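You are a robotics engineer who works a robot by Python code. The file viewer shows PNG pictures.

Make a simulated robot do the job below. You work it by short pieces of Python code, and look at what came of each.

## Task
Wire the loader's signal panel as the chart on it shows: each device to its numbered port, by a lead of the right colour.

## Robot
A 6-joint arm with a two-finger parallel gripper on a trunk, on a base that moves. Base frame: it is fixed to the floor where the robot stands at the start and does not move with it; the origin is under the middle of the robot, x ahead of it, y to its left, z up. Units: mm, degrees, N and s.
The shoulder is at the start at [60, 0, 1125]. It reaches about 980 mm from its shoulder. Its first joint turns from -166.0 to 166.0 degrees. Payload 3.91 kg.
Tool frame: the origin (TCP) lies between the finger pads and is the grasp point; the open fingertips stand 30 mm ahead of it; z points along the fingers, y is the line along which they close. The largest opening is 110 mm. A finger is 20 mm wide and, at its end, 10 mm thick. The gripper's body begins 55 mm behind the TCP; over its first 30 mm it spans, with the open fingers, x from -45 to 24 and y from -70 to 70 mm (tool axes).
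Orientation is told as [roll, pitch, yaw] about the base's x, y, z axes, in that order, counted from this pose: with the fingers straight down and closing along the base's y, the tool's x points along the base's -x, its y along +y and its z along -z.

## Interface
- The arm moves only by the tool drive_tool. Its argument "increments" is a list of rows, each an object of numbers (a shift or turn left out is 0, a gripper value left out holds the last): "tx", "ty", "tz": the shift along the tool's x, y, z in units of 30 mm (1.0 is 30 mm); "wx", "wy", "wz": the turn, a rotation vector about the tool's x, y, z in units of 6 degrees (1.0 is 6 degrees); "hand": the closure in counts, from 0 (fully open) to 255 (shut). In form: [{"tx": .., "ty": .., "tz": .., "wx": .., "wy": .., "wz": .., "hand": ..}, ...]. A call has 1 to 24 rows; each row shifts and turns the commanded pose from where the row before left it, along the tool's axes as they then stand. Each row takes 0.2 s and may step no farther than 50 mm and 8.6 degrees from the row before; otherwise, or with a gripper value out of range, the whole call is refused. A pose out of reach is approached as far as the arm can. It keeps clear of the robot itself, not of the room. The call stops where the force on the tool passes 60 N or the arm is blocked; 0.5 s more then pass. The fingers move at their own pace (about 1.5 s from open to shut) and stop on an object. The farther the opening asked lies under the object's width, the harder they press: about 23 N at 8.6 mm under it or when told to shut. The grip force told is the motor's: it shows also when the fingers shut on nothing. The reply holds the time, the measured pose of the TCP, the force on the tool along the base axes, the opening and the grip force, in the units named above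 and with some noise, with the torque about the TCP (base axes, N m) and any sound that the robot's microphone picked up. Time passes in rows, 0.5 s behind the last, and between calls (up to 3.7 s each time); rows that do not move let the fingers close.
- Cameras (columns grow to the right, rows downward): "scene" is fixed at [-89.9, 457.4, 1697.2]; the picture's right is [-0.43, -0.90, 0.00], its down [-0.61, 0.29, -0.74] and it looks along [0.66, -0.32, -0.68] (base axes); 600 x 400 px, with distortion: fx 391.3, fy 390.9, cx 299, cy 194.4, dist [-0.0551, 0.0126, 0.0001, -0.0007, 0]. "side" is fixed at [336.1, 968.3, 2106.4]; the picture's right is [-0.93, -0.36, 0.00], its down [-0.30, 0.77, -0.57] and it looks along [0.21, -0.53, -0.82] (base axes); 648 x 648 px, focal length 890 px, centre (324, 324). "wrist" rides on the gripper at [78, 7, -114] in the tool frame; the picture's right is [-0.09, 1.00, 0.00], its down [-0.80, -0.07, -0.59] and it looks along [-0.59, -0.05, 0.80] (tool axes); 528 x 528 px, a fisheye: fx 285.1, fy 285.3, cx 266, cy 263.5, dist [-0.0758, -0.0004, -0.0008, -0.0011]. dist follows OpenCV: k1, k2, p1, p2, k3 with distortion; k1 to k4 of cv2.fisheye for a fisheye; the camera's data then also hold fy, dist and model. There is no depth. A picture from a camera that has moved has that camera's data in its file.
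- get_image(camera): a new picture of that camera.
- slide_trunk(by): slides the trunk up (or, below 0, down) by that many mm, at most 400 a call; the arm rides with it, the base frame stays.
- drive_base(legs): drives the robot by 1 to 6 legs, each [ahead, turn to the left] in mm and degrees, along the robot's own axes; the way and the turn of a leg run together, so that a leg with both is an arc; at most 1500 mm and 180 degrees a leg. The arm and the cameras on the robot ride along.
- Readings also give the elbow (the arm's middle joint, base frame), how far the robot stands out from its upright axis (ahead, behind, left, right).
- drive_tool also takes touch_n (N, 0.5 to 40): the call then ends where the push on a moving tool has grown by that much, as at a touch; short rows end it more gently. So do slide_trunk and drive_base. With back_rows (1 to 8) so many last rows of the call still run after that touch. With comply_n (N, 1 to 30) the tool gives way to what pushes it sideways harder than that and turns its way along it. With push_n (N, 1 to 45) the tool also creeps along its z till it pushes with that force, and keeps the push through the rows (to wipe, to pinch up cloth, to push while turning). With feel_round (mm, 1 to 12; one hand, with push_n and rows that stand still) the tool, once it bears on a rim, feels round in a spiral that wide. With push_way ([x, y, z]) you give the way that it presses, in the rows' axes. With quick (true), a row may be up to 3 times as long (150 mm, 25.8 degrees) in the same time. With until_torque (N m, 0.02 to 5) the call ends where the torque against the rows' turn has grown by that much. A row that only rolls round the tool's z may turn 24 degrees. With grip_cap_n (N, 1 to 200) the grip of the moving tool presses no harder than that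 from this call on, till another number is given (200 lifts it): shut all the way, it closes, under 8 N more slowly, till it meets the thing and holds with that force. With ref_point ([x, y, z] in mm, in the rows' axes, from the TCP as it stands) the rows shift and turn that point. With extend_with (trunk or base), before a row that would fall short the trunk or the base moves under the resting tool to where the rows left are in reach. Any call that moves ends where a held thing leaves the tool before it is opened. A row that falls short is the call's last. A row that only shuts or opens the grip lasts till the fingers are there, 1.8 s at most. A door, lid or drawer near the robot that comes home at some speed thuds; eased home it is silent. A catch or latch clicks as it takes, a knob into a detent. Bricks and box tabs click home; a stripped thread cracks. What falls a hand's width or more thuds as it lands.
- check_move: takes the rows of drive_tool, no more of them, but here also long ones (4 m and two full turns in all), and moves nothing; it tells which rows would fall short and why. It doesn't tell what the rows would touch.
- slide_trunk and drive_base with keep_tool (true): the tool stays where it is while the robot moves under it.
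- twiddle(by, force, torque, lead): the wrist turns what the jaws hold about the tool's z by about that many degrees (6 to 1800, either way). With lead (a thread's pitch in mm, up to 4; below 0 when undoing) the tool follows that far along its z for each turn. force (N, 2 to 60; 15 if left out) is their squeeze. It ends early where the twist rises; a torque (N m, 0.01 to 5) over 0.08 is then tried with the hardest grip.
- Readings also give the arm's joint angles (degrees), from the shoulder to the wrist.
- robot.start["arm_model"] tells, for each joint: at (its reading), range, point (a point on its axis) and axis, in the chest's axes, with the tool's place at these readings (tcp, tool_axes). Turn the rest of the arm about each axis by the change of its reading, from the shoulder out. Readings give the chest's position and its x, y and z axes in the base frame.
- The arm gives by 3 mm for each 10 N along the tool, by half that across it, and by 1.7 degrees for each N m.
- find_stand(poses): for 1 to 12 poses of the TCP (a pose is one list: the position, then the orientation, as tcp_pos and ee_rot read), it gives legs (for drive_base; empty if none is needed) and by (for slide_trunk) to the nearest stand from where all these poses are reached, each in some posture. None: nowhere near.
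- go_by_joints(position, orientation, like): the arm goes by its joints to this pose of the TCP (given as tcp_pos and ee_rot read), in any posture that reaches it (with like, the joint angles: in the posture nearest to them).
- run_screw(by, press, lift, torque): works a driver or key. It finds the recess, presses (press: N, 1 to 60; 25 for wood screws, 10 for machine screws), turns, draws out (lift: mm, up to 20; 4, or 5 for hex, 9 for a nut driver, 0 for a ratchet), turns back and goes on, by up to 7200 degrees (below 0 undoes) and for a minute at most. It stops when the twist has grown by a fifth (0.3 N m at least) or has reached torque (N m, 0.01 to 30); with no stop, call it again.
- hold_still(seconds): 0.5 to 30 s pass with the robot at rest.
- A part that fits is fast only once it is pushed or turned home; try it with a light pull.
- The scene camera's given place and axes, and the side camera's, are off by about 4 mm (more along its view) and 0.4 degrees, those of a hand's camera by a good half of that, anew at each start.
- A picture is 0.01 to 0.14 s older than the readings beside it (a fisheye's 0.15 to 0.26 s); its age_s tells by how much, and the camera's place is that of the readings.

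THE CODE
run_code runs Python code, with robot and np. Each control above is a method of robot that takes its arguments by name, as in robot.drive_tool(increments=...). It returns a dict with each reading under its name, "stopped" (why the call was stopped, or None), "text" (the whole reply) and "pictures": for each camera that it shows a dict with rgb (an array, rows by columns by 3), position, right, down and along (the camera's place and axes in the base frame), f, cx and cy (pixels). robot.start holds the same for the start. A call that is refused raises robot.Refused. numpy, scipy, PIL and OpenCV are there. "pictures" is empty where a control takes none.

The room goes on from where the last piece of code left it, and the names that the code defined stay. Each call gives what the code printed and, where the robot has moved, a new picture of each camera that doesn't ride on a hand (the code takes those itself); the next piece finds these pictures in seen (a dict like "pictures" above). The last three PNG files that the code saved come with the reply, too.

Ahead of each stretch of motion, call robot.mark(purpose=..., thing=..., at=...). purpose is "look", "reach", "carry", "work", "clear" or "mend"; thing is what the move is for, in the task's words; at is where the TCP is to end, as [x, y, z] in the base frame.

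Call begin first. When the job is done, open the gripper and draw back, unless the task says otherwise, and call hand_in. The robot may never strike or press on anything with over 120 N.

Request:
begin()

```text
The code runs in /workdir/runs/start0.
t: 0.0
tcp_pos: [377.0, -205.2, 1240.9]
ee_rot: [0.1, 0.0, 0.0]
ft_force: [0.0, 0.1, 1.0]
wrist_torque: [-0.04, 0.02, 0.02]
width: 110.2
gripper_force: 0.1
joint angles: [32.9, -3.4, 0.0, 111.5, 0.0, 71.9, -32.9]
elbow: [70.4, -6.5, 1527.4]
trunk travel left (down, up): [-550.0, 60.0]
robot x, y, heading: [-0.5, 1.0, -0.2]
stands out: [431.0, 260.0, 263.0, 275.0]
chest position: [0.4, 0.6, 1124.5]
chest axes: [[1.0, 0.0, 0.0], [0.0, 1.0, 0.0], [0.0, 0.0, 1.0]]
at 0 s; pictures: scene, side
```

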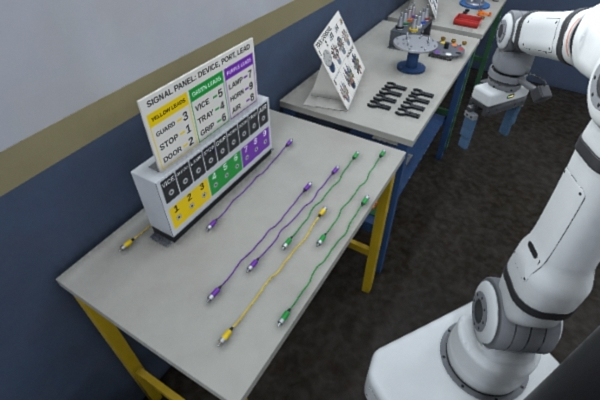

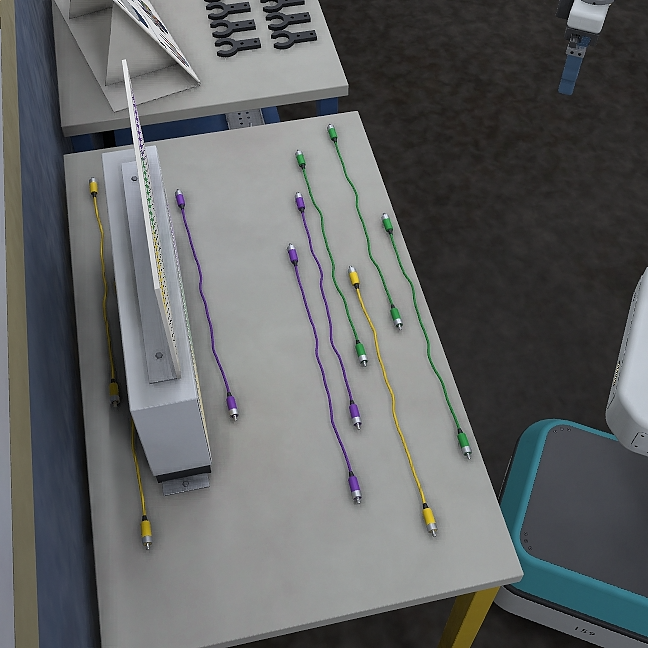

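```python
import cv2, json
from PIL import Image
print(robot.start.keys())
for k,v in robot.start.items():
    if k not in('pictures',): print(k, v)
for n,p in robot.start['pictures'].items():
    print(n,{k:v for k,v in p.items() if k!='rgb'})
def save(img,name,s=1,box=None):
    if box is not None: img=img[box[1]:box[3],box[0]:box[2]]
    if s!=1: img=cv2.resize(img,None,fx=s,fy=s,interpolation=cv2.INTER_CUBIC)
    Image.fromarray(img).save(name)
sc=robot.start['pictures']['scene']['rgb']
save(sc,'a.png',6,(120,25,300,255))
w=robot.get_image(camera='wrist')
print(w.keys())
wp=w['pictures']['wrist']
print({k:v for k,v in wp.items() if k!='rgb'})
save(wp['rgb'],'b.png',2)
save(robot.start['pictures']['side']['rgb'],'c.png',2)
```

```text
dict_keys(['stopped', 'text', 't', 'tcp_pos', 'ee_rot', 'ft_force', 'wrist_torque', 'width', 'gripper_force', 'joint angles', 'elbow', 'trunk travel left (down, up)', 'robot x, y, heading', 'stands out', 'chest position', 'chest axes', 'pictures', 'arm_model'])
stopped None
text t: 0.0
tcp_pos: [377.0, -205.2, 1240.9]
ee_rot: [0.1, 0.0, 0.0]
ft_force: [0.0, 0.1, 1.0]
wrist_torque: [-0.04, 0.02, 0.02]
width: 110.2
gripper_force: 0.1
joint angles: [32.9, -3.4, 0.0, 111.5, 0.0, 71.9, -32.9]
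elbow: [70.4, -6.5, 1527.4]
trunk travel left (down, up): [-550.0, 60.0]
robot x, y, heading: [-0.5, 1.0, -0.2]
stands out: [431.0, 260.0, 263.0, 275.0]
chest position: [0.4, 0.6, 1124.5]
chest axes: [[1.0, 0.0, 0.0], [0.0, 1.0, 0.0], [0.0, 0.0, 1.0]]
t 0.0
tcp_pos [377.0, -205.2, 1240.9]
ee_rot [0.1, 0.0, 0.0]
ft_force [0.0, 0.1, 1.0]
wrist_torque [-0.04, 0.02, 0.02]
width 110.2
gripper_force 0.1
joint angles [32.9, -3.4, 0.0, 111.5, 0.0, 71.9, -32.9]
elbow [70.4, -6.5, 1527.4]
trunk travel left (down, up) [-550.0, 60.0]
robot x, y, heading [-0.5, 1.0, -0.2]
stands out [431.0, 260.0, 263.0, 275.0]
chest position [0.4, 0.6, 1124.5]
chest axes [[1.0, 0.0, 0.0], [0.0, 1.0, 0.0], [0.0, 0.0, 1.0]]
arm_model {'at': [32.88, -3.37, 0.0, 111.46, 0.0, 71.91, -32.88], 'range': [[-164.0, 164.0], [-84.0, 118.0], [0.0, 0.0], [2.0, 147.0], [-164.0, 164.0], [-115.0, 115.0], [-172.0, 172.0]], 'point': [[60.0, 0.0, -159.8], [60.0, 0.0, 0.2], [54.0, 3.8, 119.9], [71.9, -7.7, 401.7], [176.3, -75.2, 400.9], [377.1, -205.0, 322.7], [377.1, -205.0, 252.7]], 'axis': [[0.0, 0.0, -1.0], [0.5429, 0.8398, 0.0], [0.0, 0.0, 0.0], [0.5429, 0.8398, 0.0], [0.7983, -0.516, -0.3105], [0.5429, 0.8398, 0.0], [0.0, 0.0, -1.0]], 'slides': [False, False, False, False, False, False, False], 'tcp': [377.1, -205.0, 117.7], 'tool_axes': [[-1.0, -0.0001, 0.0], [-0.0001, 1.0, 0.0], [0.0, 0.0, -1.0]]}
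scene {'position': array([ -89.9,  457.4, 1697.2]), 'right': array([-0.4303, -0.9027,  0.    ]), 'down': array([-0.6106,  0.2911, -0.7365]), 'along': array([ 0.6648, -0.3169, -0.6764]), 'f': 391.3, 'cx': 299.0, 'cy': 194.4, 'fy': 390.9, 'dist': array([-0.0551,  0.0126,  0.0001, -0.0007,  0.    ]), 'model': 'radial', 'age_s': 0.079}
wrist {'position': array([ 300.5, -197.1, 1356.3]), 'right': array([ 8.830e-02,  9.961e-01, -7.000e-04]), 'down': array([ 0.8007, -0.0705,  0.5949]), 'along': array([ 0.5925, -0.053 , -0.8038]), 'f': 285.1, 'cx': 266.0, 'cy': 263.5, 'fy': 285.3, 'dist': array([-0.0758, -0.0004, -0.0008, -0.0011]), 'model': 'fisheye', 'age_s': 0.18}
side {'position': array([ 336.1,  968.3, 2106.4]), 'right': array([-0.9322, -0.362 ,  0.    ]), 'down': array([-0.2971,  0.765 , -0.5714]), 'along': array([ 0.2069, -0.5326, -0.8207]), 'f': 890.2, 'cx': 324.0, 'cy': 324.0, 'age_s': 0.045}
dict_keys(['stopped', 'text', 'taken', 'pictures'])
{'position': array([ 300.5, -197.1, 1356.3]), 'right': array([ 8.830e-02,  9.961e-01, -7.000e-04]), 'down': array([ 0.8007, -0.0705,  0.5949]), 'along': array([ 0.5925, -0.053 , -0.8038]), 'f': 285.1, 'cx': 266.0, 'cy': 263.5, 'fy': 285.3, 'dist': array([-0.0758, -0.0004, -0.0008, -0.0011]), 'model': 'fisheye', 'age_s': 0.18}
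at 0 s; pictures: a.png, b.png, c.png
```

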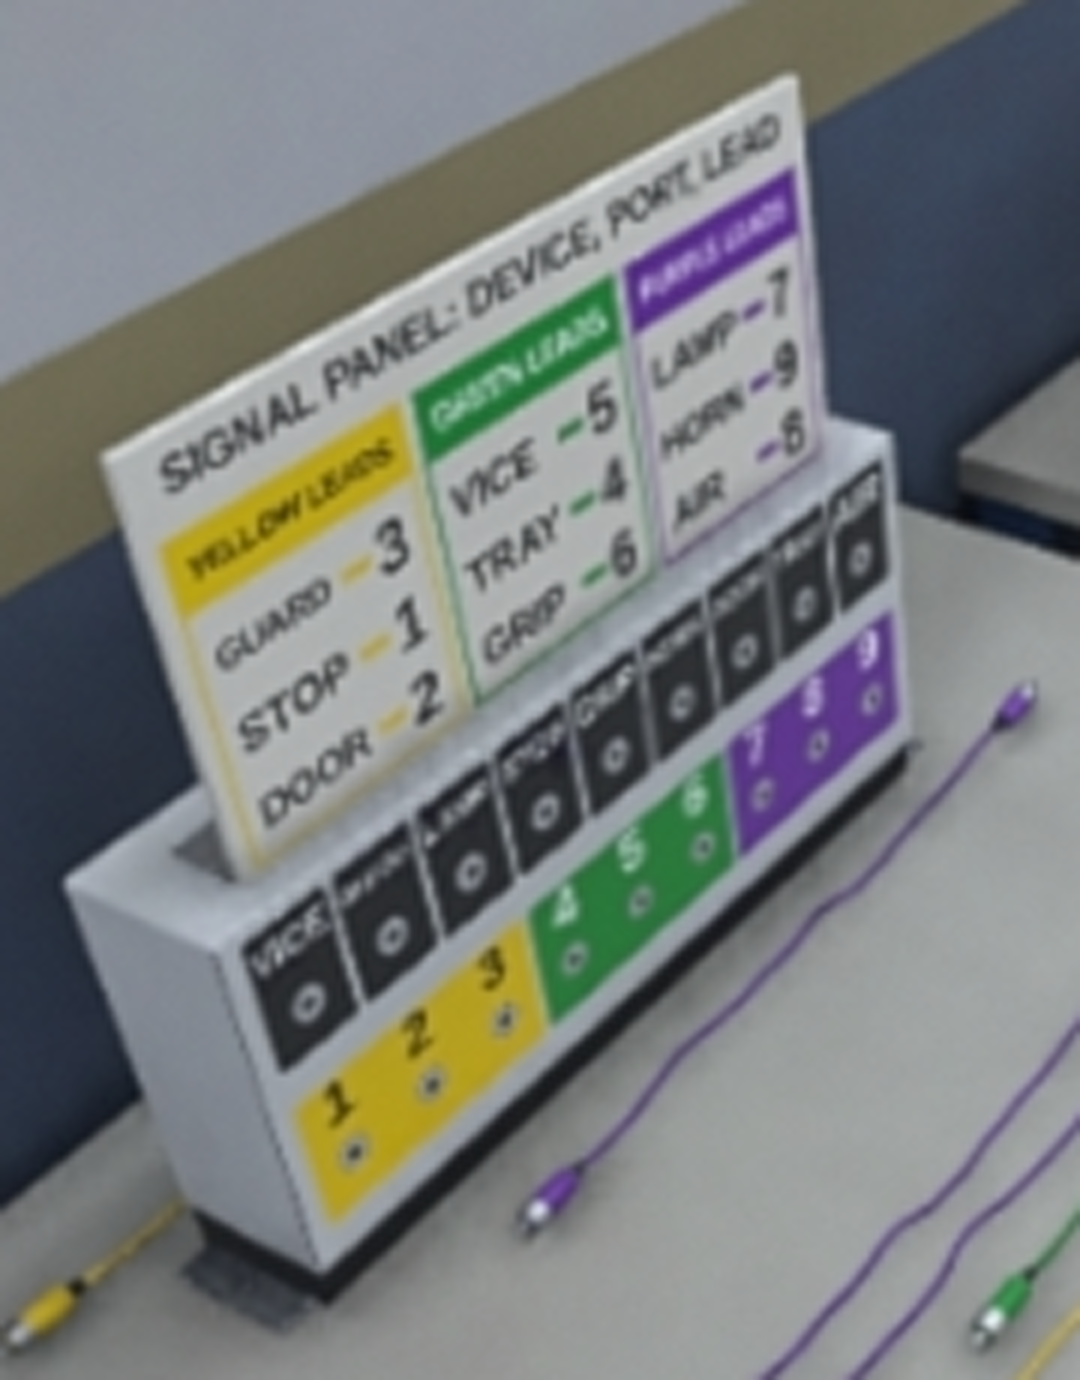

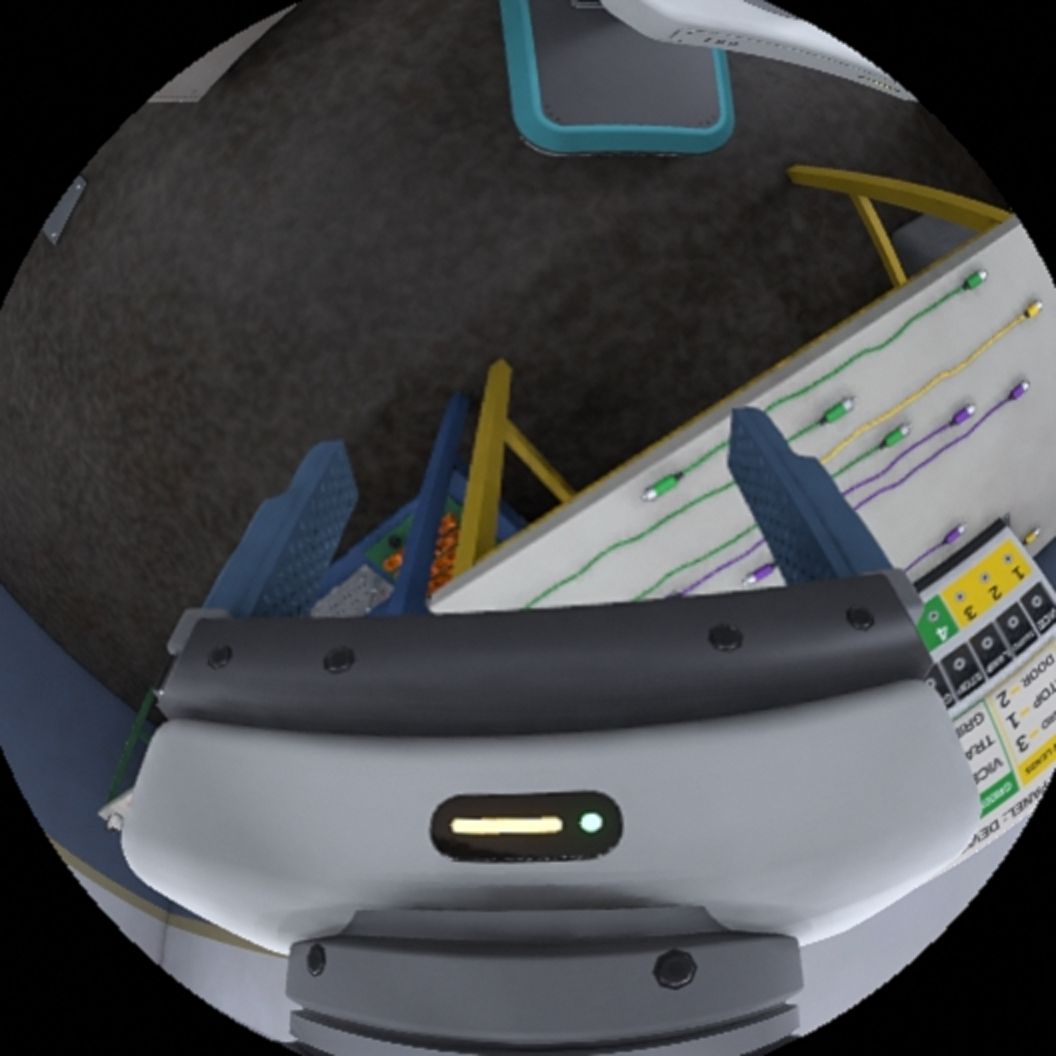

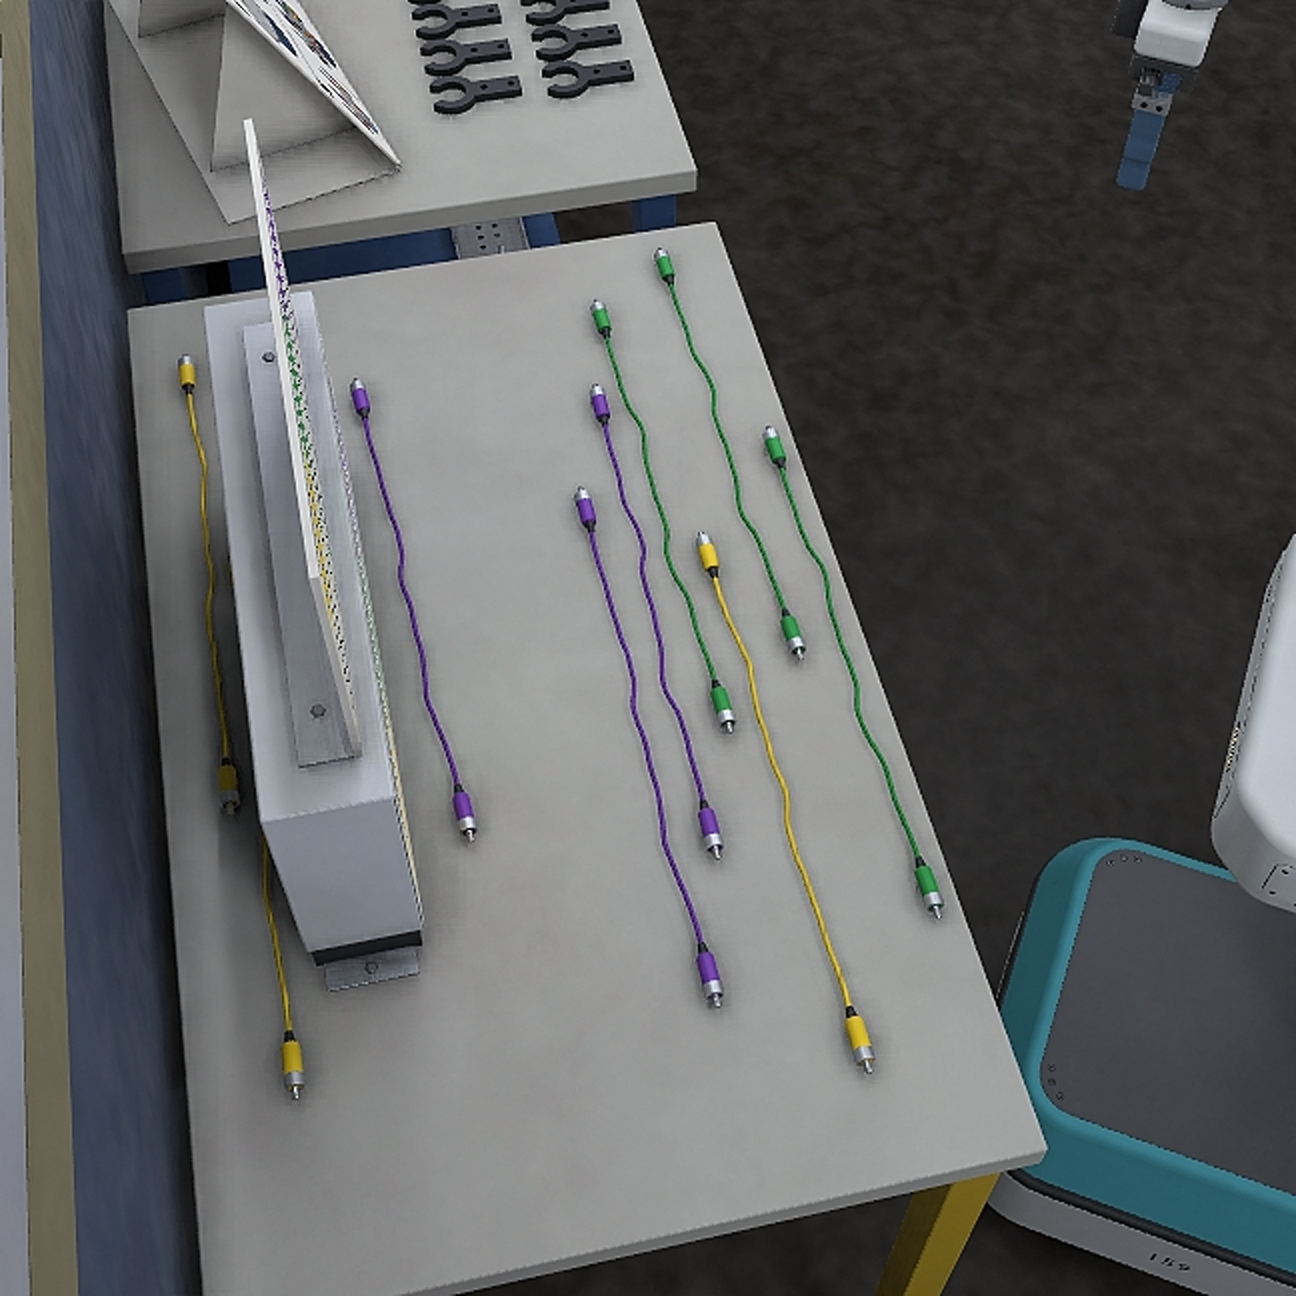

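```python
from scipy.spatial.transform import Rotation as Rot
from scipy.optimize import least_squares
np.set_printoptions(precision=2,suppress=True,linewidth=160)
def camR(c):
    R=np.array([c['right'],c['down'],c['along']],float).T
    u,s,vt=np.linalg.svd(R); return u@vt
def proj(c,P):
    P=np.atleast_2d(np.asarray(P,float)); q=(P-np.asarray(c['position']))@camR(c)
    fx=c['f'];fy=c.get('fy',fx); m=c.get('model')
    if m=='fisheye':
        r=np.hypot(q[:,0],q[:,1]); th=np.arctan2(r,q[:,2]); k=c['dist']
        td=th*(1+k[0]*th**2+k[1]*th**4+k[2]*th**6+k[3]*th**8)
        x=q[:,0]/np.maximum(r,1e-9)*td; y=q[:,1]/np.maximum(r,1e-9)*td
    else:
        x=q[:,0]/q[:,2]; y=q[:,1]/q[:,2]
        if m=='radial':
            k1,k2,p1,p2,k3=c['dist']; r2=x*x+y*y; d=1+k1*r2+k2*r2**2+k3*r2**3
            x,y=x*d+2*p1*x*y+p2*(r2+2*x*x), y*d+p1*(r2+2*y*y)+2*p2*x*y
    return np.c_[fx*x+c['cx'],fy*y+c['cy']]
def ray(c,uv):
    fx=c['f'];fy=c.get('fy',fx); m=c.get('model')
    x=(uv[0]-c['cx'])/fx;y=(uv[1]-c['cy'])/fy
    if m=='fisheye':
        td=np.hypot(x,y); k=c['dist']; th=td
        for i in range(30):
            f=th*(1+k[0]*th**2+k[1]*th**4+k[2]*th**6+k[3]*th**8)-td
            df=1+3*k[0]*th**2+5*k[1]*th**4+7*k[2]*th**6+9*k[3]*th**8
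            th-=f/df
        d=np.array([np.sin(th)*x/max(td,1e-9),np.sin(th)*y/max(td,1e-9),np.cos(th)])
    else:
        if m=='radial':
            k1,k2,p1,p2,k3=c['dist']; x0,y0=x,y
            for i in range(30):
                r2=x*x+y*y; dd=1+k1*r2+k2*r2**2+k3*r2**3
                x,y=(x0-2*p1*x*y-p2*(r2+2*x*x))/dd,(y0-p1*(r2+2*y*y)-2*p2*x*y)/dd
        d=np.array([x,y,1.]); d/=np.linalg.norm(d)
    return camR(c)@d
def onz(c,uv,z):
    d=ray(c,uv); p=np.asarray(c['position']); return p+d*(z-p[2])/d[2]
def onplane(c,uv,p0,n):
    d=ray(c,uv); p=np.asarray(c['position']); return p+d*((p0-p)@n)/(d@n)
def tri(obs):
    A=np.zeros((3,3));b=np.zeros(3)
    for c,uv in obs:
        d=ray(c,uv); M=np.eye(3)-np.outer(d,d); A+=M;b+=M@np.asarray(c['position'])
    P=np.linalg.solve(A,b)
    return P,[np.round(proj(c,P)[0]-uv,1) for c,uv in obs]
def grab(cam,n=1):
    ims=[]
    for i in range(n):
        p=robot.get_image(camera=cam)['pictures'][cam]; ims.append(p['rgb'].astype(np.float32))
    p=dict(p); p['rgb']=np.clip(np.mean(ims,0)+.5,0,255).astype(np.uint8); return p
import time
t0=time.time()
SC0=grab('scene',6);SD0=grab('side',6);W0=grab('wrist',6)
print(time.time()-t0)
def crop(c,box,s,name=None,pts=None,grid=10):
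    img=c['rgb'] if isinstance(c,dict) else c
    x0,y0,x1,y1=box
    M=np.array([[s,0,-x0*s],[0,s,-y0*s]],float)   # out = (px-x0)*s
    o=cv2.warpAffine(img,M,(int((x1-x0)*s),int((y1-y0)*s)),flags=cv2.INTER_CUBIC)
    if grid:
        for x in range((int(x0)//grid+1)*grid,int(x1),grid):
            X=int((x-x0)*s); cv2.line(o,(X,0),(X,8),(255,0,0),1); cv2.putText(o,str(x),(X-12,20),0,0.38,(255,0,0),1)
        for y in range((int(y0)//grid+1)*grid,int(y1),grid):
            Y=int((y-y0)*s); cv2.line(o,(0,Y),(8,Y),(255,0,0),1); cv2.putText(o,str(y),(9,Y+4),0,0.38,(255,0,0),1)
    if pts is not None:
        for p in pts:
            cv2.drawMarker(o,(int(round((p[0]-x0)*s)),int(round((p[1]-y0)*s))),(255,0,0),cv2.MARKER_CROSS,9,1)
    if name: Image.fromarray(o).save(name)
    return o
crop(SC0,(110,80,310,280),6,'a.png');
crop(SC0,(190,130,410,360),5,'b.png');
crop(W0,(300,110,528,440),4,'c.png');
```

```text
14.289358139038086
at 0 s; pictures: a.png, b.png, c.png
```

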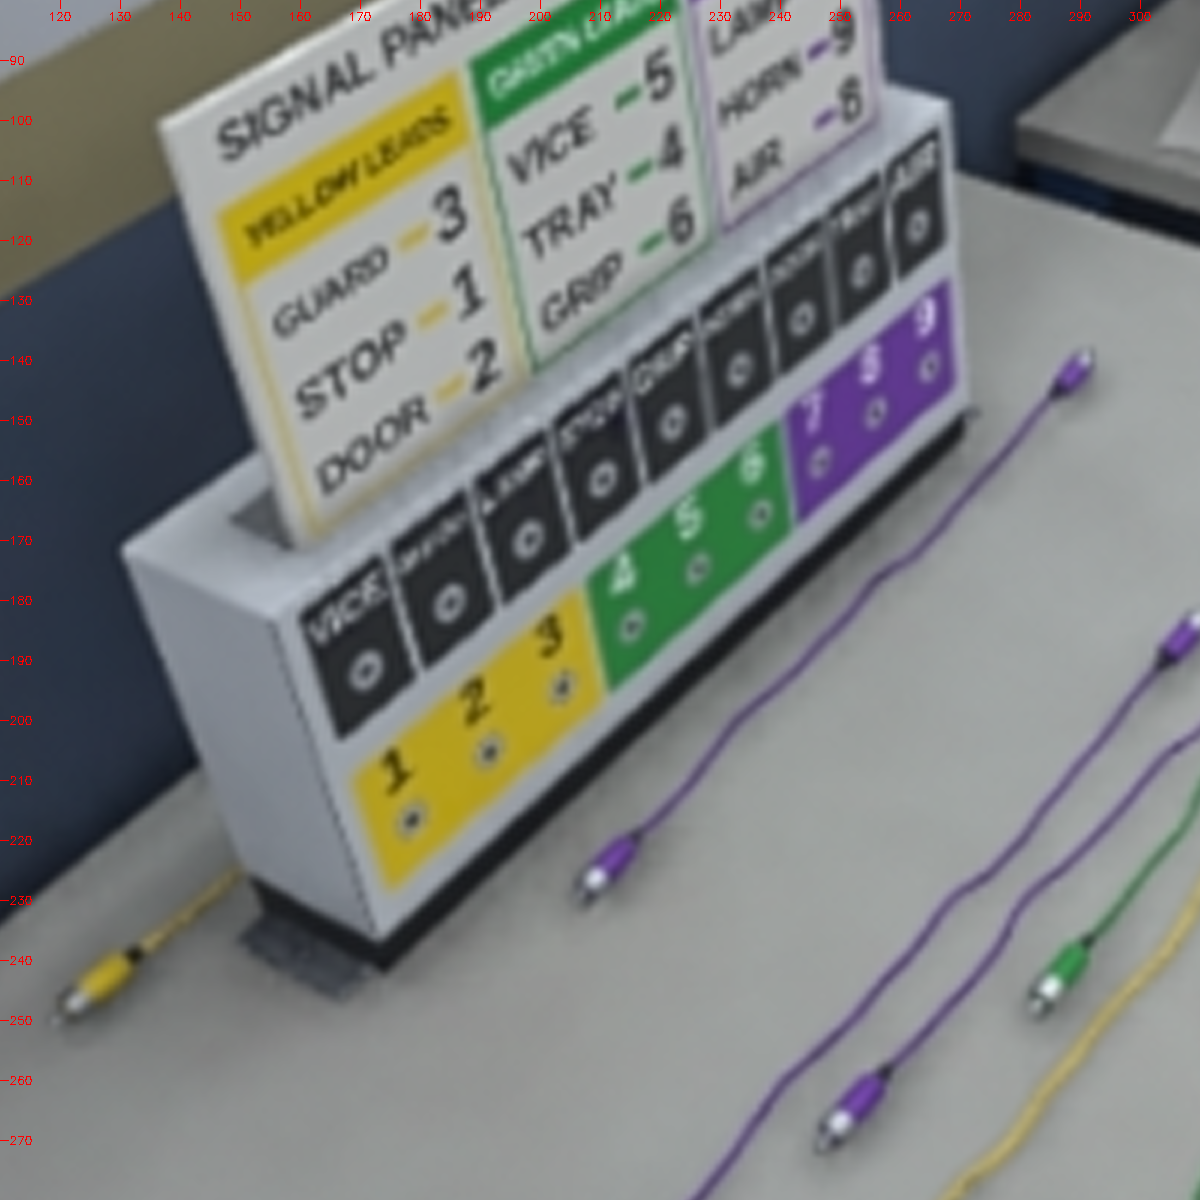

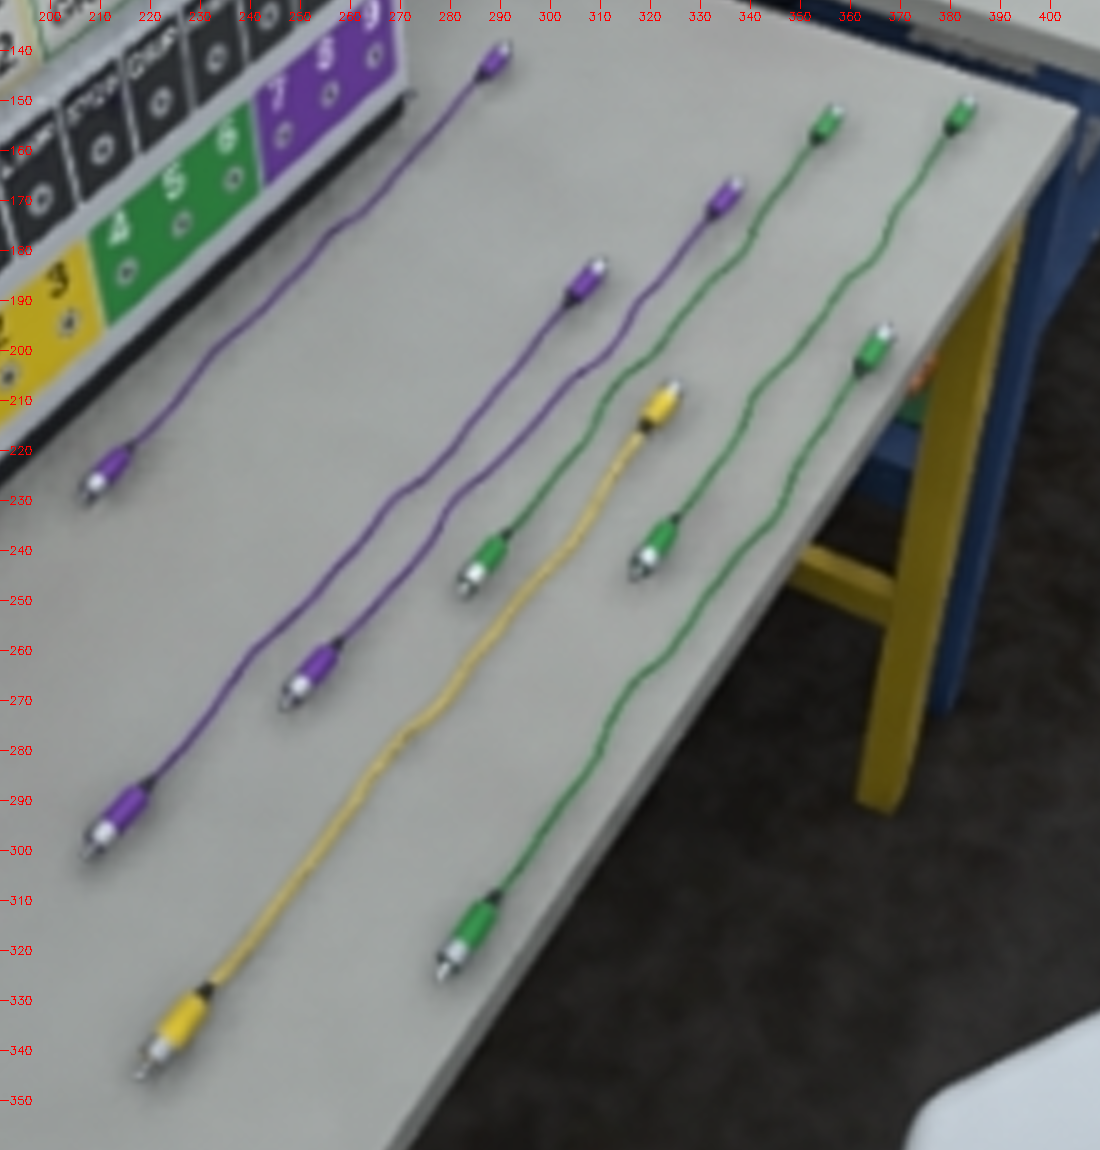

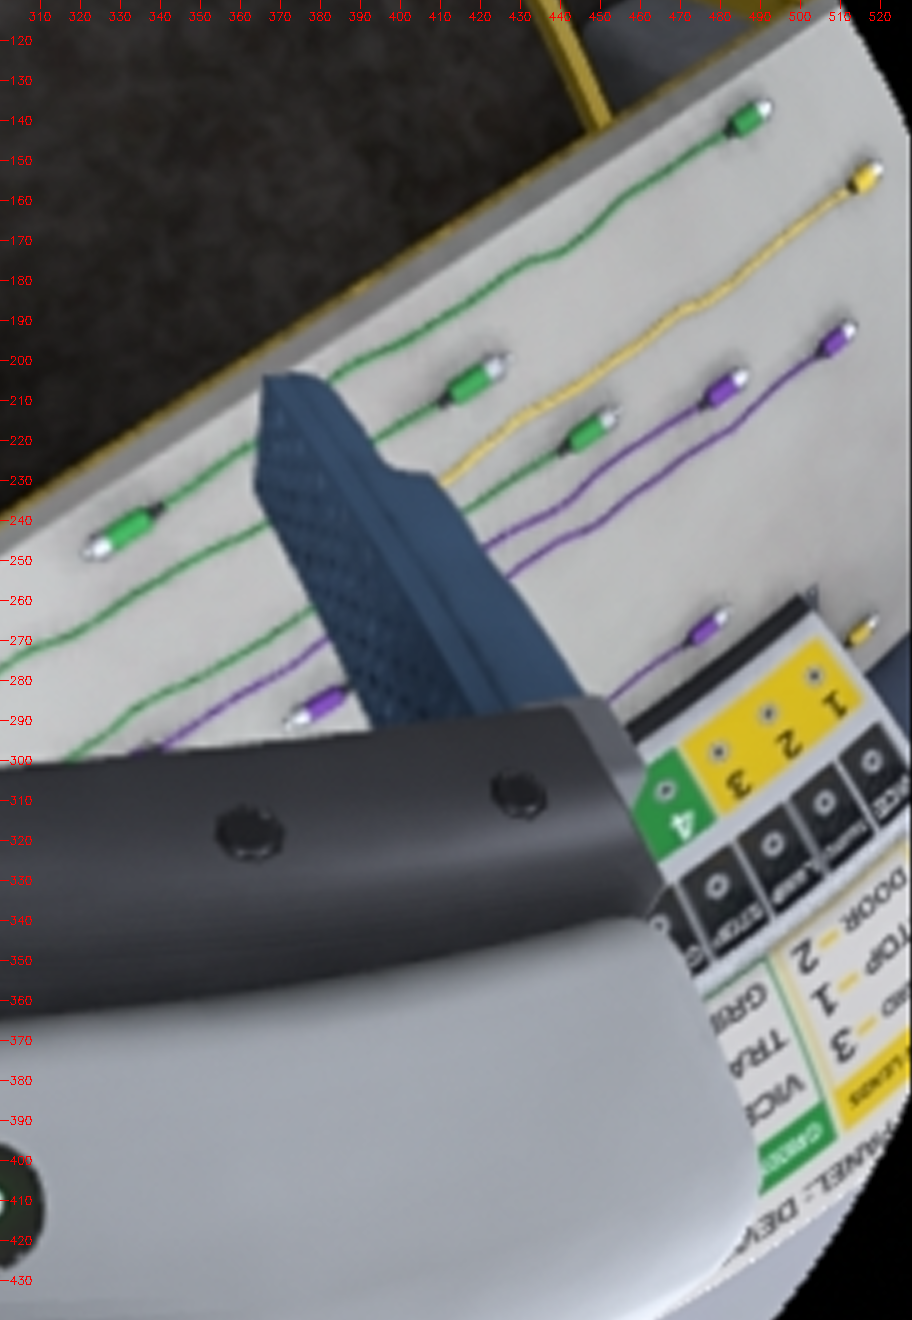

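```python
crop(SD0,(60,340,260,570),5,'a.png');
crop(SD0,(60,40,260,280),5,'b.png');
crop(SD0,(270,100,540,590),2.8,'c.png',grid=20);
```

```text
at 0 s; pictures: a.png, b.png, c.png
```

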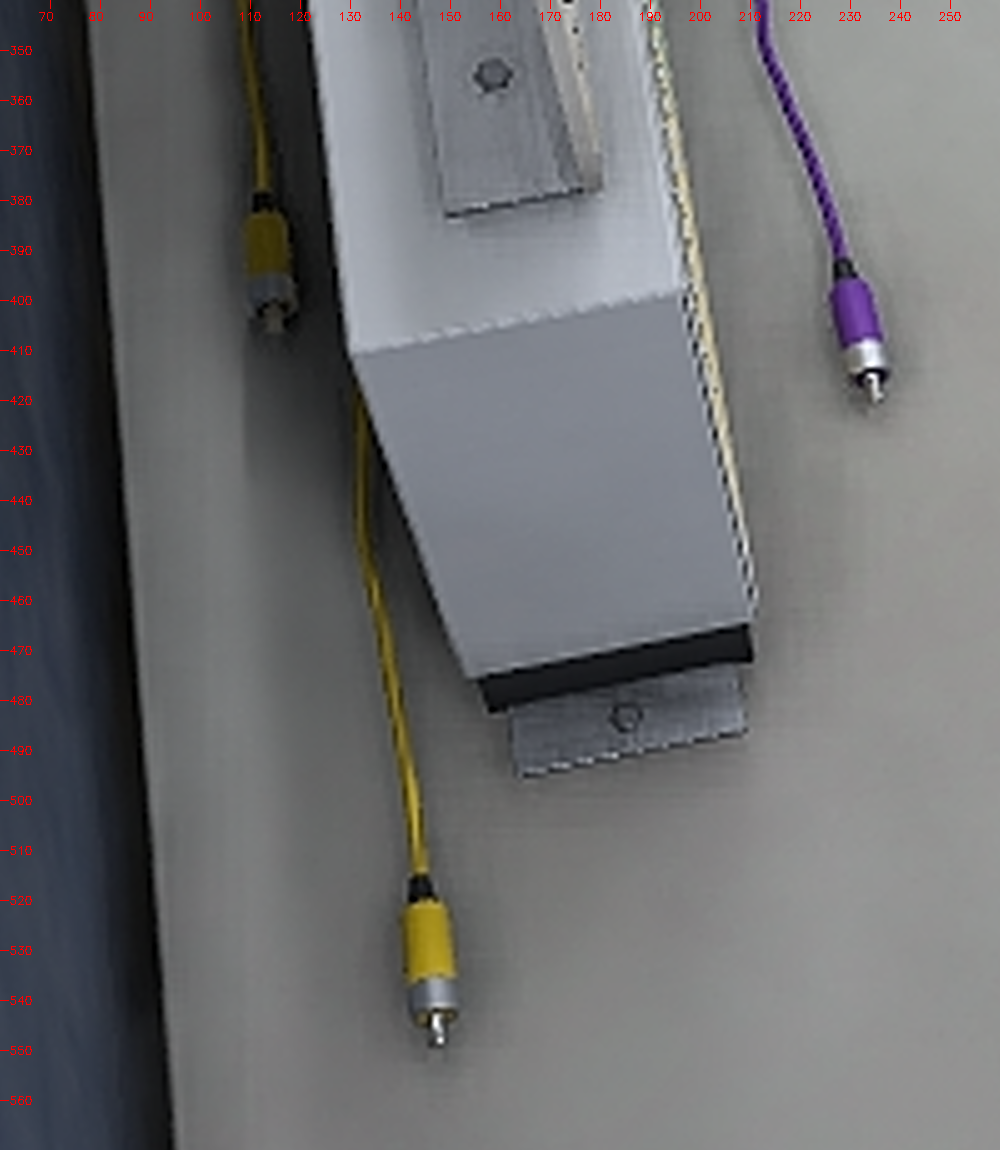

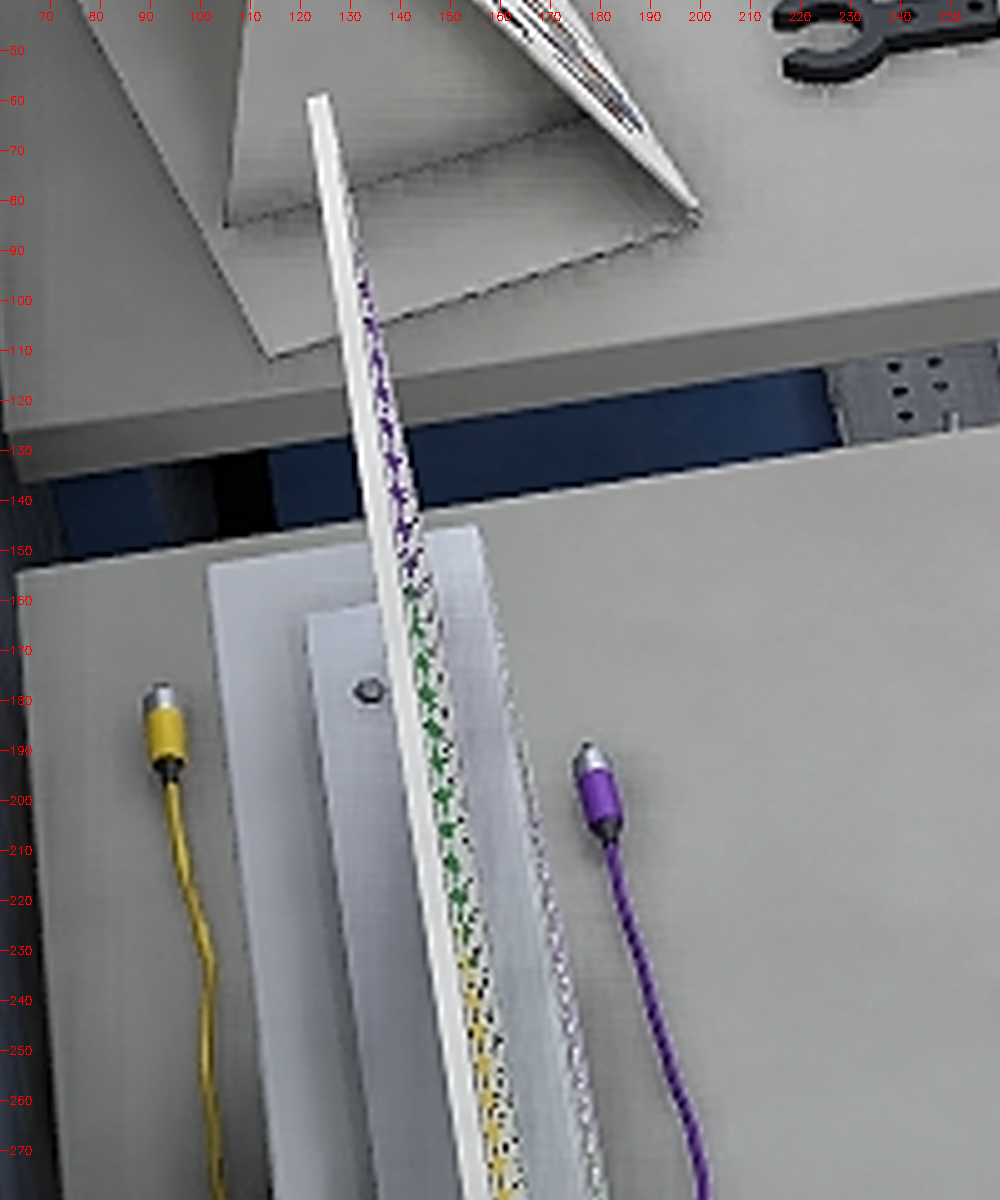

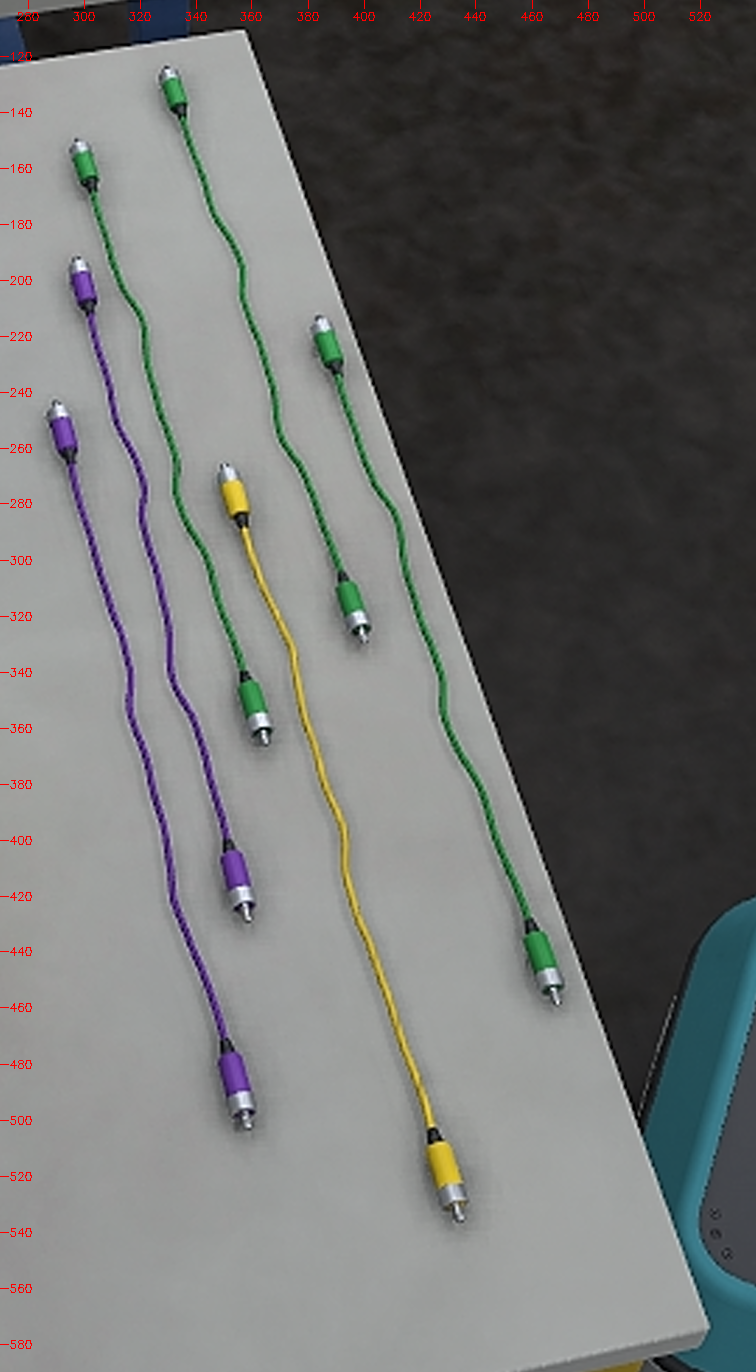

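```python
obs={
'G1R':[(SD0,(331.8,133.2)),(SC0,(382,153))],
'G1L':[(SD0,(395.4,313.6)),(SC0,(322,238)),(W0,(417.5,206))],
'G2R':[(SD0,(300.4,158.9)),(SC0,(355.2,155))],
'G2L':[(SD0,(360.4,348.9)),(SC0,(287.6,241)),(W0,(446.5,218))],
'G3R':[(SD0,(387.1,223.9)),(SC0,(364.8,200.2)),(W0,(332.5,241.5))],
'G3L':[(SD0,(463.2,439.3)),(SC0,(284.8,314.6)),(W0,(486.3,140))],
'P1R':[(SD0,(299.6,202.5)),(SC0,(334.8,169.8))],
'P1L':[(SD0,(354.3,410.7)),(SC0,(253.6,263)),(W0,(480.8,207.8))],
'P2R':[(SD0,(292.5,254.6)),(SC0,(307,186.6)),(W0,(380.3,286.3))],
'P2L':[(SD0,(353.9,483.2)),(SC0,(215.2,291.6)),(W0,(508.8,195.5))],
'Y1R':[(SD0,(353.2,277.5)),(SC0,(322.2,211.4))],
'Y1L':[(SD0,(428.9,515.4)),(SC0,(226.6,333.4)),(W0,(515.5,155))],
'P3R':[(SD0,(180.2,199.5)),(SC0,(288.6,142.6))],
'P3L':[(SD0,(231.2,402)),(SC0,(212.6,223)),(W0,(476.3,267.3))],
'Y3L':[(SD0,(145.8,528)),(SC0,(127.6,243)),(W0,(515,268.3))],
'topFL':[(SD0,(196.5,398.5)),(SC0,(155.5,183))],
'topBL':[(SD0,(130.6,410.8)),(SC0,(130.5,171.5))],
'topFR':[(SD0,(155.5,145.2)),(SC0,(268.3,96.8))],
'botFL':[(SD0,(210.6,471.8)),(SC0,(174.2,242))],
'chartTR':[(SD0,(123.6,59)),(SC0,(252,37.3))],
'chartTL':[(SD0,(156.5,288)),(SC0,(137,100.5))],
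'tabFR':[(SD0,(357.5,111)),(SC0,(405.6,151.6)),(W0,(214,300))],
's1':[(SC0,(178.7,216.4)),(W0,(503.7,279))],
's2':[(SC0,(191.5,205.2)),(W0,(492,288.3))],
's3':[(SC0,(203.7,194.5)),(W0,(479.7,297.8))],
's4':[(SC0,(215.3,184.3)),(W0,(466.6,307.5))],
'd1':[(SC0,(171,191.7)),(W0,(518,300.3))],
'd2':[(SC0,(184.9,180.5)),(W0,(506.2,310.7))],
'd3':[(SC0,(198,169.9)),(W0,(493.2,321))],
'd4':[(SC0,(210.4,159.9)),(W0,(479.3,331.4))],
}
T={}
for k,o in obs.items():
    T[k],r=tri(o); print(k,T[k],r)
```

```text
G1R [ 811.36 -301.73  847.53] [array([ 0.5, -3. ]), array([-1. ,  1.3])]
G1L [537.37  96.51 869.82] [array([ 3.5, -1.4]), array([-3. , -0.2]), array([-1.7, -0. ])]
G2R [ 842.54 -208.04  848.64] [array([ 0.3, -2.3]), array([-0.8,  1. ])]
G2L [567.91 187.04 870.19] [array([ 3.8, -0.9]), array([-2.7, -0.1]), array([-1.5,  0.5])]
G3R [616.16 -92.4  868.77] [array([ 3.7, -1.8]), array([-3.4,  0.4]), array([-2.2,  0.3])]
G3L [362.58 286.14 870.34] [array([ 3.9, -1.7]), array([-2.9,  0.1]), array([-1.2,  0.4])]
P1R [ 800.7  -100.4   847.95] [array([ 0.2, -2.5]), array([-0.8,  1.1])]
P1L [536.9  300.14 871.29] [array([ 4.2, -1.6]), array([-3.3, -0.2]), array([-1.5,  0.2])]
P2R [751.97  38.11 868.12] [array([ 3.1, -1.7]), array([-2.9, -0.1]), array([-1.7, -0.4])]
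P2L [494.63 417.15 871.29] [array([ 4.5, -1.8]), array([-3.4, -0.2]), array([-1.3,  0.3])]
Y1R [643.74  31.35 845.15] [array([ 0. , -2.3]), array([-0.7,  1.1])]
Y1L [375.57 424.96 869.91] [array([ 3.6, -2.1]), array([-3.1,  0.1]), array([-1. ,  0.1])]
P3R [1016.17  -24.07  848.32] [array([ 0.1, -2.3]), array([-0.7,  1. ])]
P3L [724.59 357.02 870.99] [array([ 4.5, -1. ]), array([-3.2, -0.4]), array([-1.5,  0.4])]
Y3L [752.38 594.23 871.15] [array([ 5.1, -1.2]), array([-3.6, -0.4]), array([-1.3,  0.4])]
topFL [ 714.99  467.16 1068.44] [array([-0.2, -2.3]), array([-0.7,  1. ])]
topBL [ 787.78  516.96 1069.62] [array([-0.2, -1.9]), array([-0.6,  0.8])]
topFR [ 988.32   56.6  1071.12] [array([ 0.2, -2.7]), array([-0.7,  1.1])]
botFL [719.55 468.94 841.96] [array([-0.3, -2. ]), array([-0.6,  0.9])]
chartTR [ 983.46   96.78 1274.94] [array([ 0.2, -1.9]), array([-0.5,  0.8])]
chartTL [ 747.51  450.64 1276.48] [array([-0. , -1.6]), array([-0.5,  0.7])]
tabFR [ 777.84 -374.59  852.63] [array([ 2.6, -1.4]), array([-2.5,  1.5]), array([-1.7,  1.6])]
s1 [712.92 434.74 945.14] [array([-0.3, -0.8]), array([-0.1, -0.8])]
s2 [741.71 392.48 944.2 ] [array([-0.2, -0.8]), array([-0.1, -0.8])]
s3 [769.45 349.95 944.66] [array([-0.2, -0.7]), array([-0.1, -0.8])]
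s4 [797.09 307.3  945.6 ] [array([-0.2, -0.7]), array([-0.1, -0.8])]
d1 [ 713.73  435.43 1034.75] [array([-0.3, -0.9]), array([-0.1, -0.9])]
d2 [ 741.94  392.91 1034.93] [array([-0.2, -0.9]), array([-0.1, -0.9])]
d3 [ 770.39  350.3  1034.64] [array([-0.2, -0.8]), array([-0. , -0.8])]
d4 [ 798.5   307.61 1034.85] [array([-0.2, -0.8]), array([-0. , -0.8])]
at 0 s; pictures: none, as the robot has not moved
```

```python
def adj(c,x):
    c=dict(c); R=camR(c); R2=Rot.from_rotvec(np.radians(x[3:6])).as_matrix()@R
    c['position']=np.asarray(c['position'])+x[:3]; c['right'],c['down'],c['along']=R2.T; return c
keys=list(obs); cams=[SC0,SD0,W0]
def cid(c): return [i for i,k in enumerate(cams) if k is c][0]
plugs=[k for k in keys if k[0] in 'GPY']
def res(x):
    cs=[adj(c,x[6*i:6*i+6]) for i,c in enumerate(cams)]
    P=x[18:].reshape(-1,3); r=[]
    for j,k in enumerate(keys):
        for c,uv in obs[k]: r+=list((proj(cs[cid(c)],P[j])[0]-uv)/0.4)
    for i,(sp,sr) in enumerate([(4,.4),(4,.4),(2.5,.3)]):
        r+=list(x[6*i:6*i+3]/sp)+list(x[6*i+3:6*i+6]/sr)
    z=np.array([P[keys.index(k),2] for k in plugs]); r+=list((z-z.mean())/0.3)
    return np.array(r)
x0=np.r_[np.zeros(18),np.array([T[k] for k in keys]).ravel()]
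s=least_squares(res,x0,loss='soft_l1')
print(s.cost,s.x[:18].reshape(3,6))
T2={k:s.x[18:].reshape(-1,3)[j] for j,k in enumerate(keys)}
for k in keys: print(k,T2[k])
SCa,SDa,Wa=[adj(c,s.x[6*i:6*i+6]) for i,c in enumerate(cams)]
tcp=np.array(robot.start['tcp_pos'])
pts=[tcp+[dx,dy,-30] for dx in(-10,10) for dy in(-65,-55,55,65)]
a=crop(SC0,(440,60,550,170),6,None,proj(SCa,pts)); b=crop(SD0,(520,0,630,110),6,None,proj(SDa,pts))
Image.fromarray(np.hstack([a,b])).save('a.png')
```

```text
19.41251422598423 [[-0.62  0.08  1.01  0.33 -0.16  0.19]
 [-0.81 -0.36 -0.26 -0.19  0.14 -0.13]
 [ 0.56  0.11 -0.29 -0.35 -0.02 -0.17]]
G1R [ 795.12 -279.48  870.27]
G1L [536.85  95.58 870.32]
G2R [ 826.52 -189.4   870.29]
G2L [567.63 185.71 870.3 ]
G3R [615.2  -92.38 870.29]
G3L [362.3  285.45 870.27]
P1R [785.1  -83.11 870.27]
P1L [537.21 299.06 870.32]
P2R [750.24  37.68 870.23]
P2L [495.07 416.35 870.27]
Y1R [630.3   47.58 870.24]
Y1L [374.98 424.76 870.27]
P3R [996.75  -8.65 870.29]
P3L [725.33 355.68 870.3 ]
Y3L [753.75 593.15 870.28]
topFL [ 704.09  471.72 1082.45]
topBL [ 775.62  520.85 1084.42]
topFR [ 972.1    68.55 1085.98]
botFL [706.69 474.3  863.  ]
chartTR [ 969.74  105.87 1285.32]
chartTL [ 737.81  454.51 1286.36]
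tabFR [ 774.1  -373.04  856.67]
s1 [724.1  441.54 936.03]
s2 [753.42 398.83 935.05]
s3 [781.74 355.84 935.45]
s4 [810.05 312.7  936.27]
d1 [ 724.15  441.84 1027.49]
d2 [ 752.85  398.88 1027.66]
d3 [ 781.82  355.87 1027.38]
d4 [ 810.52  312.74 1027.55]
at 0 s; pictures: a.png
```

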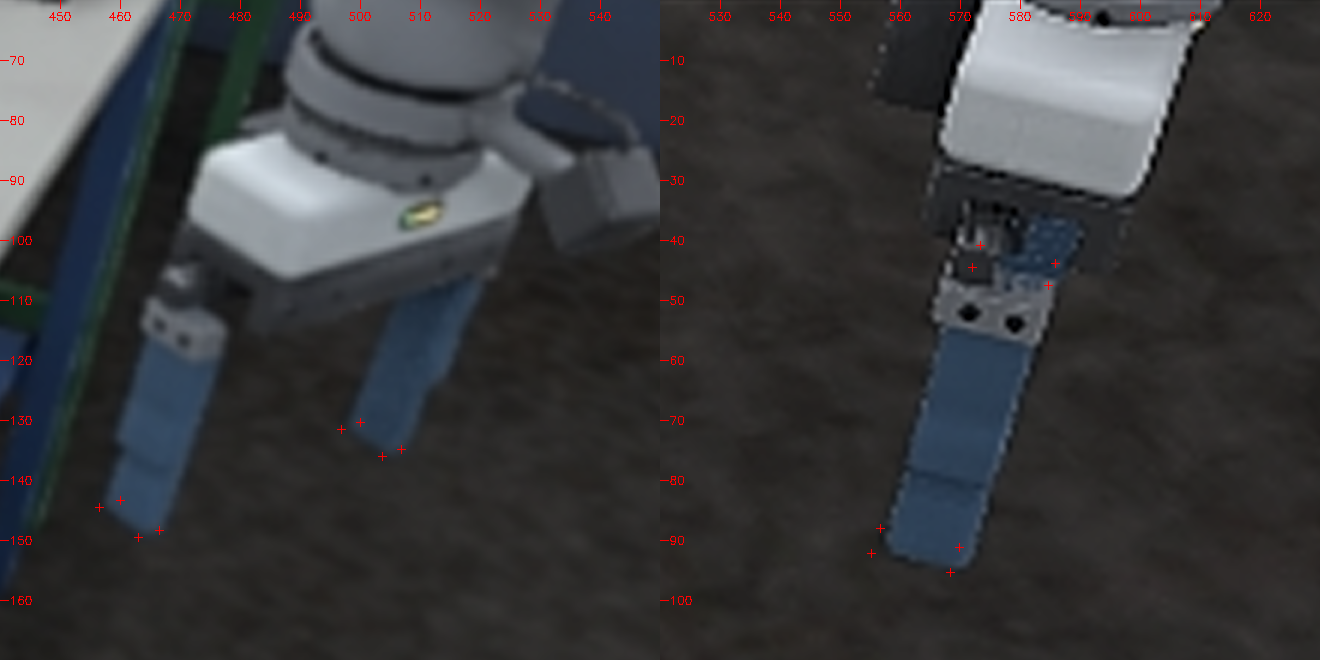

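```python
d=T2['topFR']-T2['topFL']; PSI=np.arctan2(d[0],-d[1]); print('yaw',np.degrees(PSI))
O=np.array([724.1,441.5,862.5])
def frame(psi):
    V=np.array([np.cos(psi),np.sin(psi),0]); U=np.array([np.sin(psi),-np.cos(psi),0]); return np.array([U,V,[0,0,1.]]).T
B=frame(PSI)
def toP(p): return (np.asarray(p,float)-O)@B
def toW(q): return O+np.asarray(q,float)@B.T
for k in keys: print(k,toP(T2[k]))
print('Y2R',toP(onz(SDa,(93.2,187),870.3)),'Y2L',toP(onz(SDa,(113.4,389),870.3)))
for nm,uv in dict(backR=(63.5,154.5),backmid=(85,440),back2=(94.5,565),FR=(357.5,111),FL=(523,574),leftedge=(250,629)).items(): print(nm,toP(onz(SDa,uv,862.5)))
for nm,uv in dict(BL=(56,279),FL=(243,399),FR=(405.6,151.6)).items(): print('sc',nm,toP(onz(SCa,uv,862.5)))
print('robot',toP([0,0,0]))
# plug dims
for nm,uv in dict(boot=(144,515),bodyrear=(144.5,521),bodyfront=(146.2,536.5),sleevefront=(147,543),tip=(147.8,549)).items(): print(nm,toP(onz(SDa,uv,870.3)))
crop(SC0,(330,0,600,400),3,'a.png',grid=20); crop(SD0,(470,230,648,648),3,'b.png',grid=20); crop(SD0,(0,0,200,648),2,'c.png',grid=20);
```

```text
yaw 33.615122805662345
G1R [ 639.73 -340.      7.77]
G1L [ 184.42 -347.44    7.82]
G2R [ 582.1  -263.98    7.79]
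G2L [ 126.39 -271.92    7.8 ]
G3R [ 384.31 -386.25    7.79]
G3L [ -70.34 -387.68    7.77]
P1R [ 470.65 -239.63    7.77]
P1L [  15.16 -234.49    7.82]
P2R [ 350.76 -201.79    7.73]
P2L [-105.85 -204.65    7.77]
Y1R [ 276.12 -296.19    7.74]
Y1L [-179.33 -300.01    7.77]
P3R [525.82 -22.15   7.79]
P3L [ 72.15 -46.49   7.8 ]
Y3L [-109.88  108.64    7.78]
topFL [-36.25   0.06 219.95]
topBL [-37.56  86.84 221.92]
topFR [447.88   0.06 223.48]
botFL [-36.96   3.66   0.5 ]
chartTR [415.49  18.75 422.82]
chartTL [ -3.24  18.62 423.86]
tabFR [ 706.01 -409.3    -5.83]
s1 [-0.03  0.02 73.53]
s2 [51.76  0.8  72.55]
s3 [103.24   0.58  72.95]
s4 [154.84   0.27  73.77]
d1 [ -0.25   0.23 164.99]
d2 [ 51.41   0.35 165.16]
d3 [103.27   0.66 164.88]
d4 [155.07   0.69 165.05]
Y2R [592.99 134.82   7.8 ] Y2L [137.57 135.02   7.8 ]
backR [701.32 186.53   0.  ]
backmid [ 59.15 187.15   0.  ]
back2 [-145.87  187.22   -0.  ]
FR [ 699.94 -407.64    0.  ]
FL [-290.8  -408.01    0.  ]
leftedge [-282.96  -14.81    0.  ]
sc BL [-291.74  181.91    0.  ]
sc FL [-272.85 -415.08    0.  ]
sc FR [ 702.89 -407.19    0.  ]
robot [ -33.2  -847.43 -862.5 ]
boot [-88.62 109.27   7.8 ]
bodyrear [-98.12 109.52   7.8 ]
bodyfront [-122.45  109.59    7.8 ]
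sleevefront [-132.52  109.49    7.8 ]
tip [-141.77  109.32    7.8 ]
at 0 s; pictures: a.png, b.png, c.png
```

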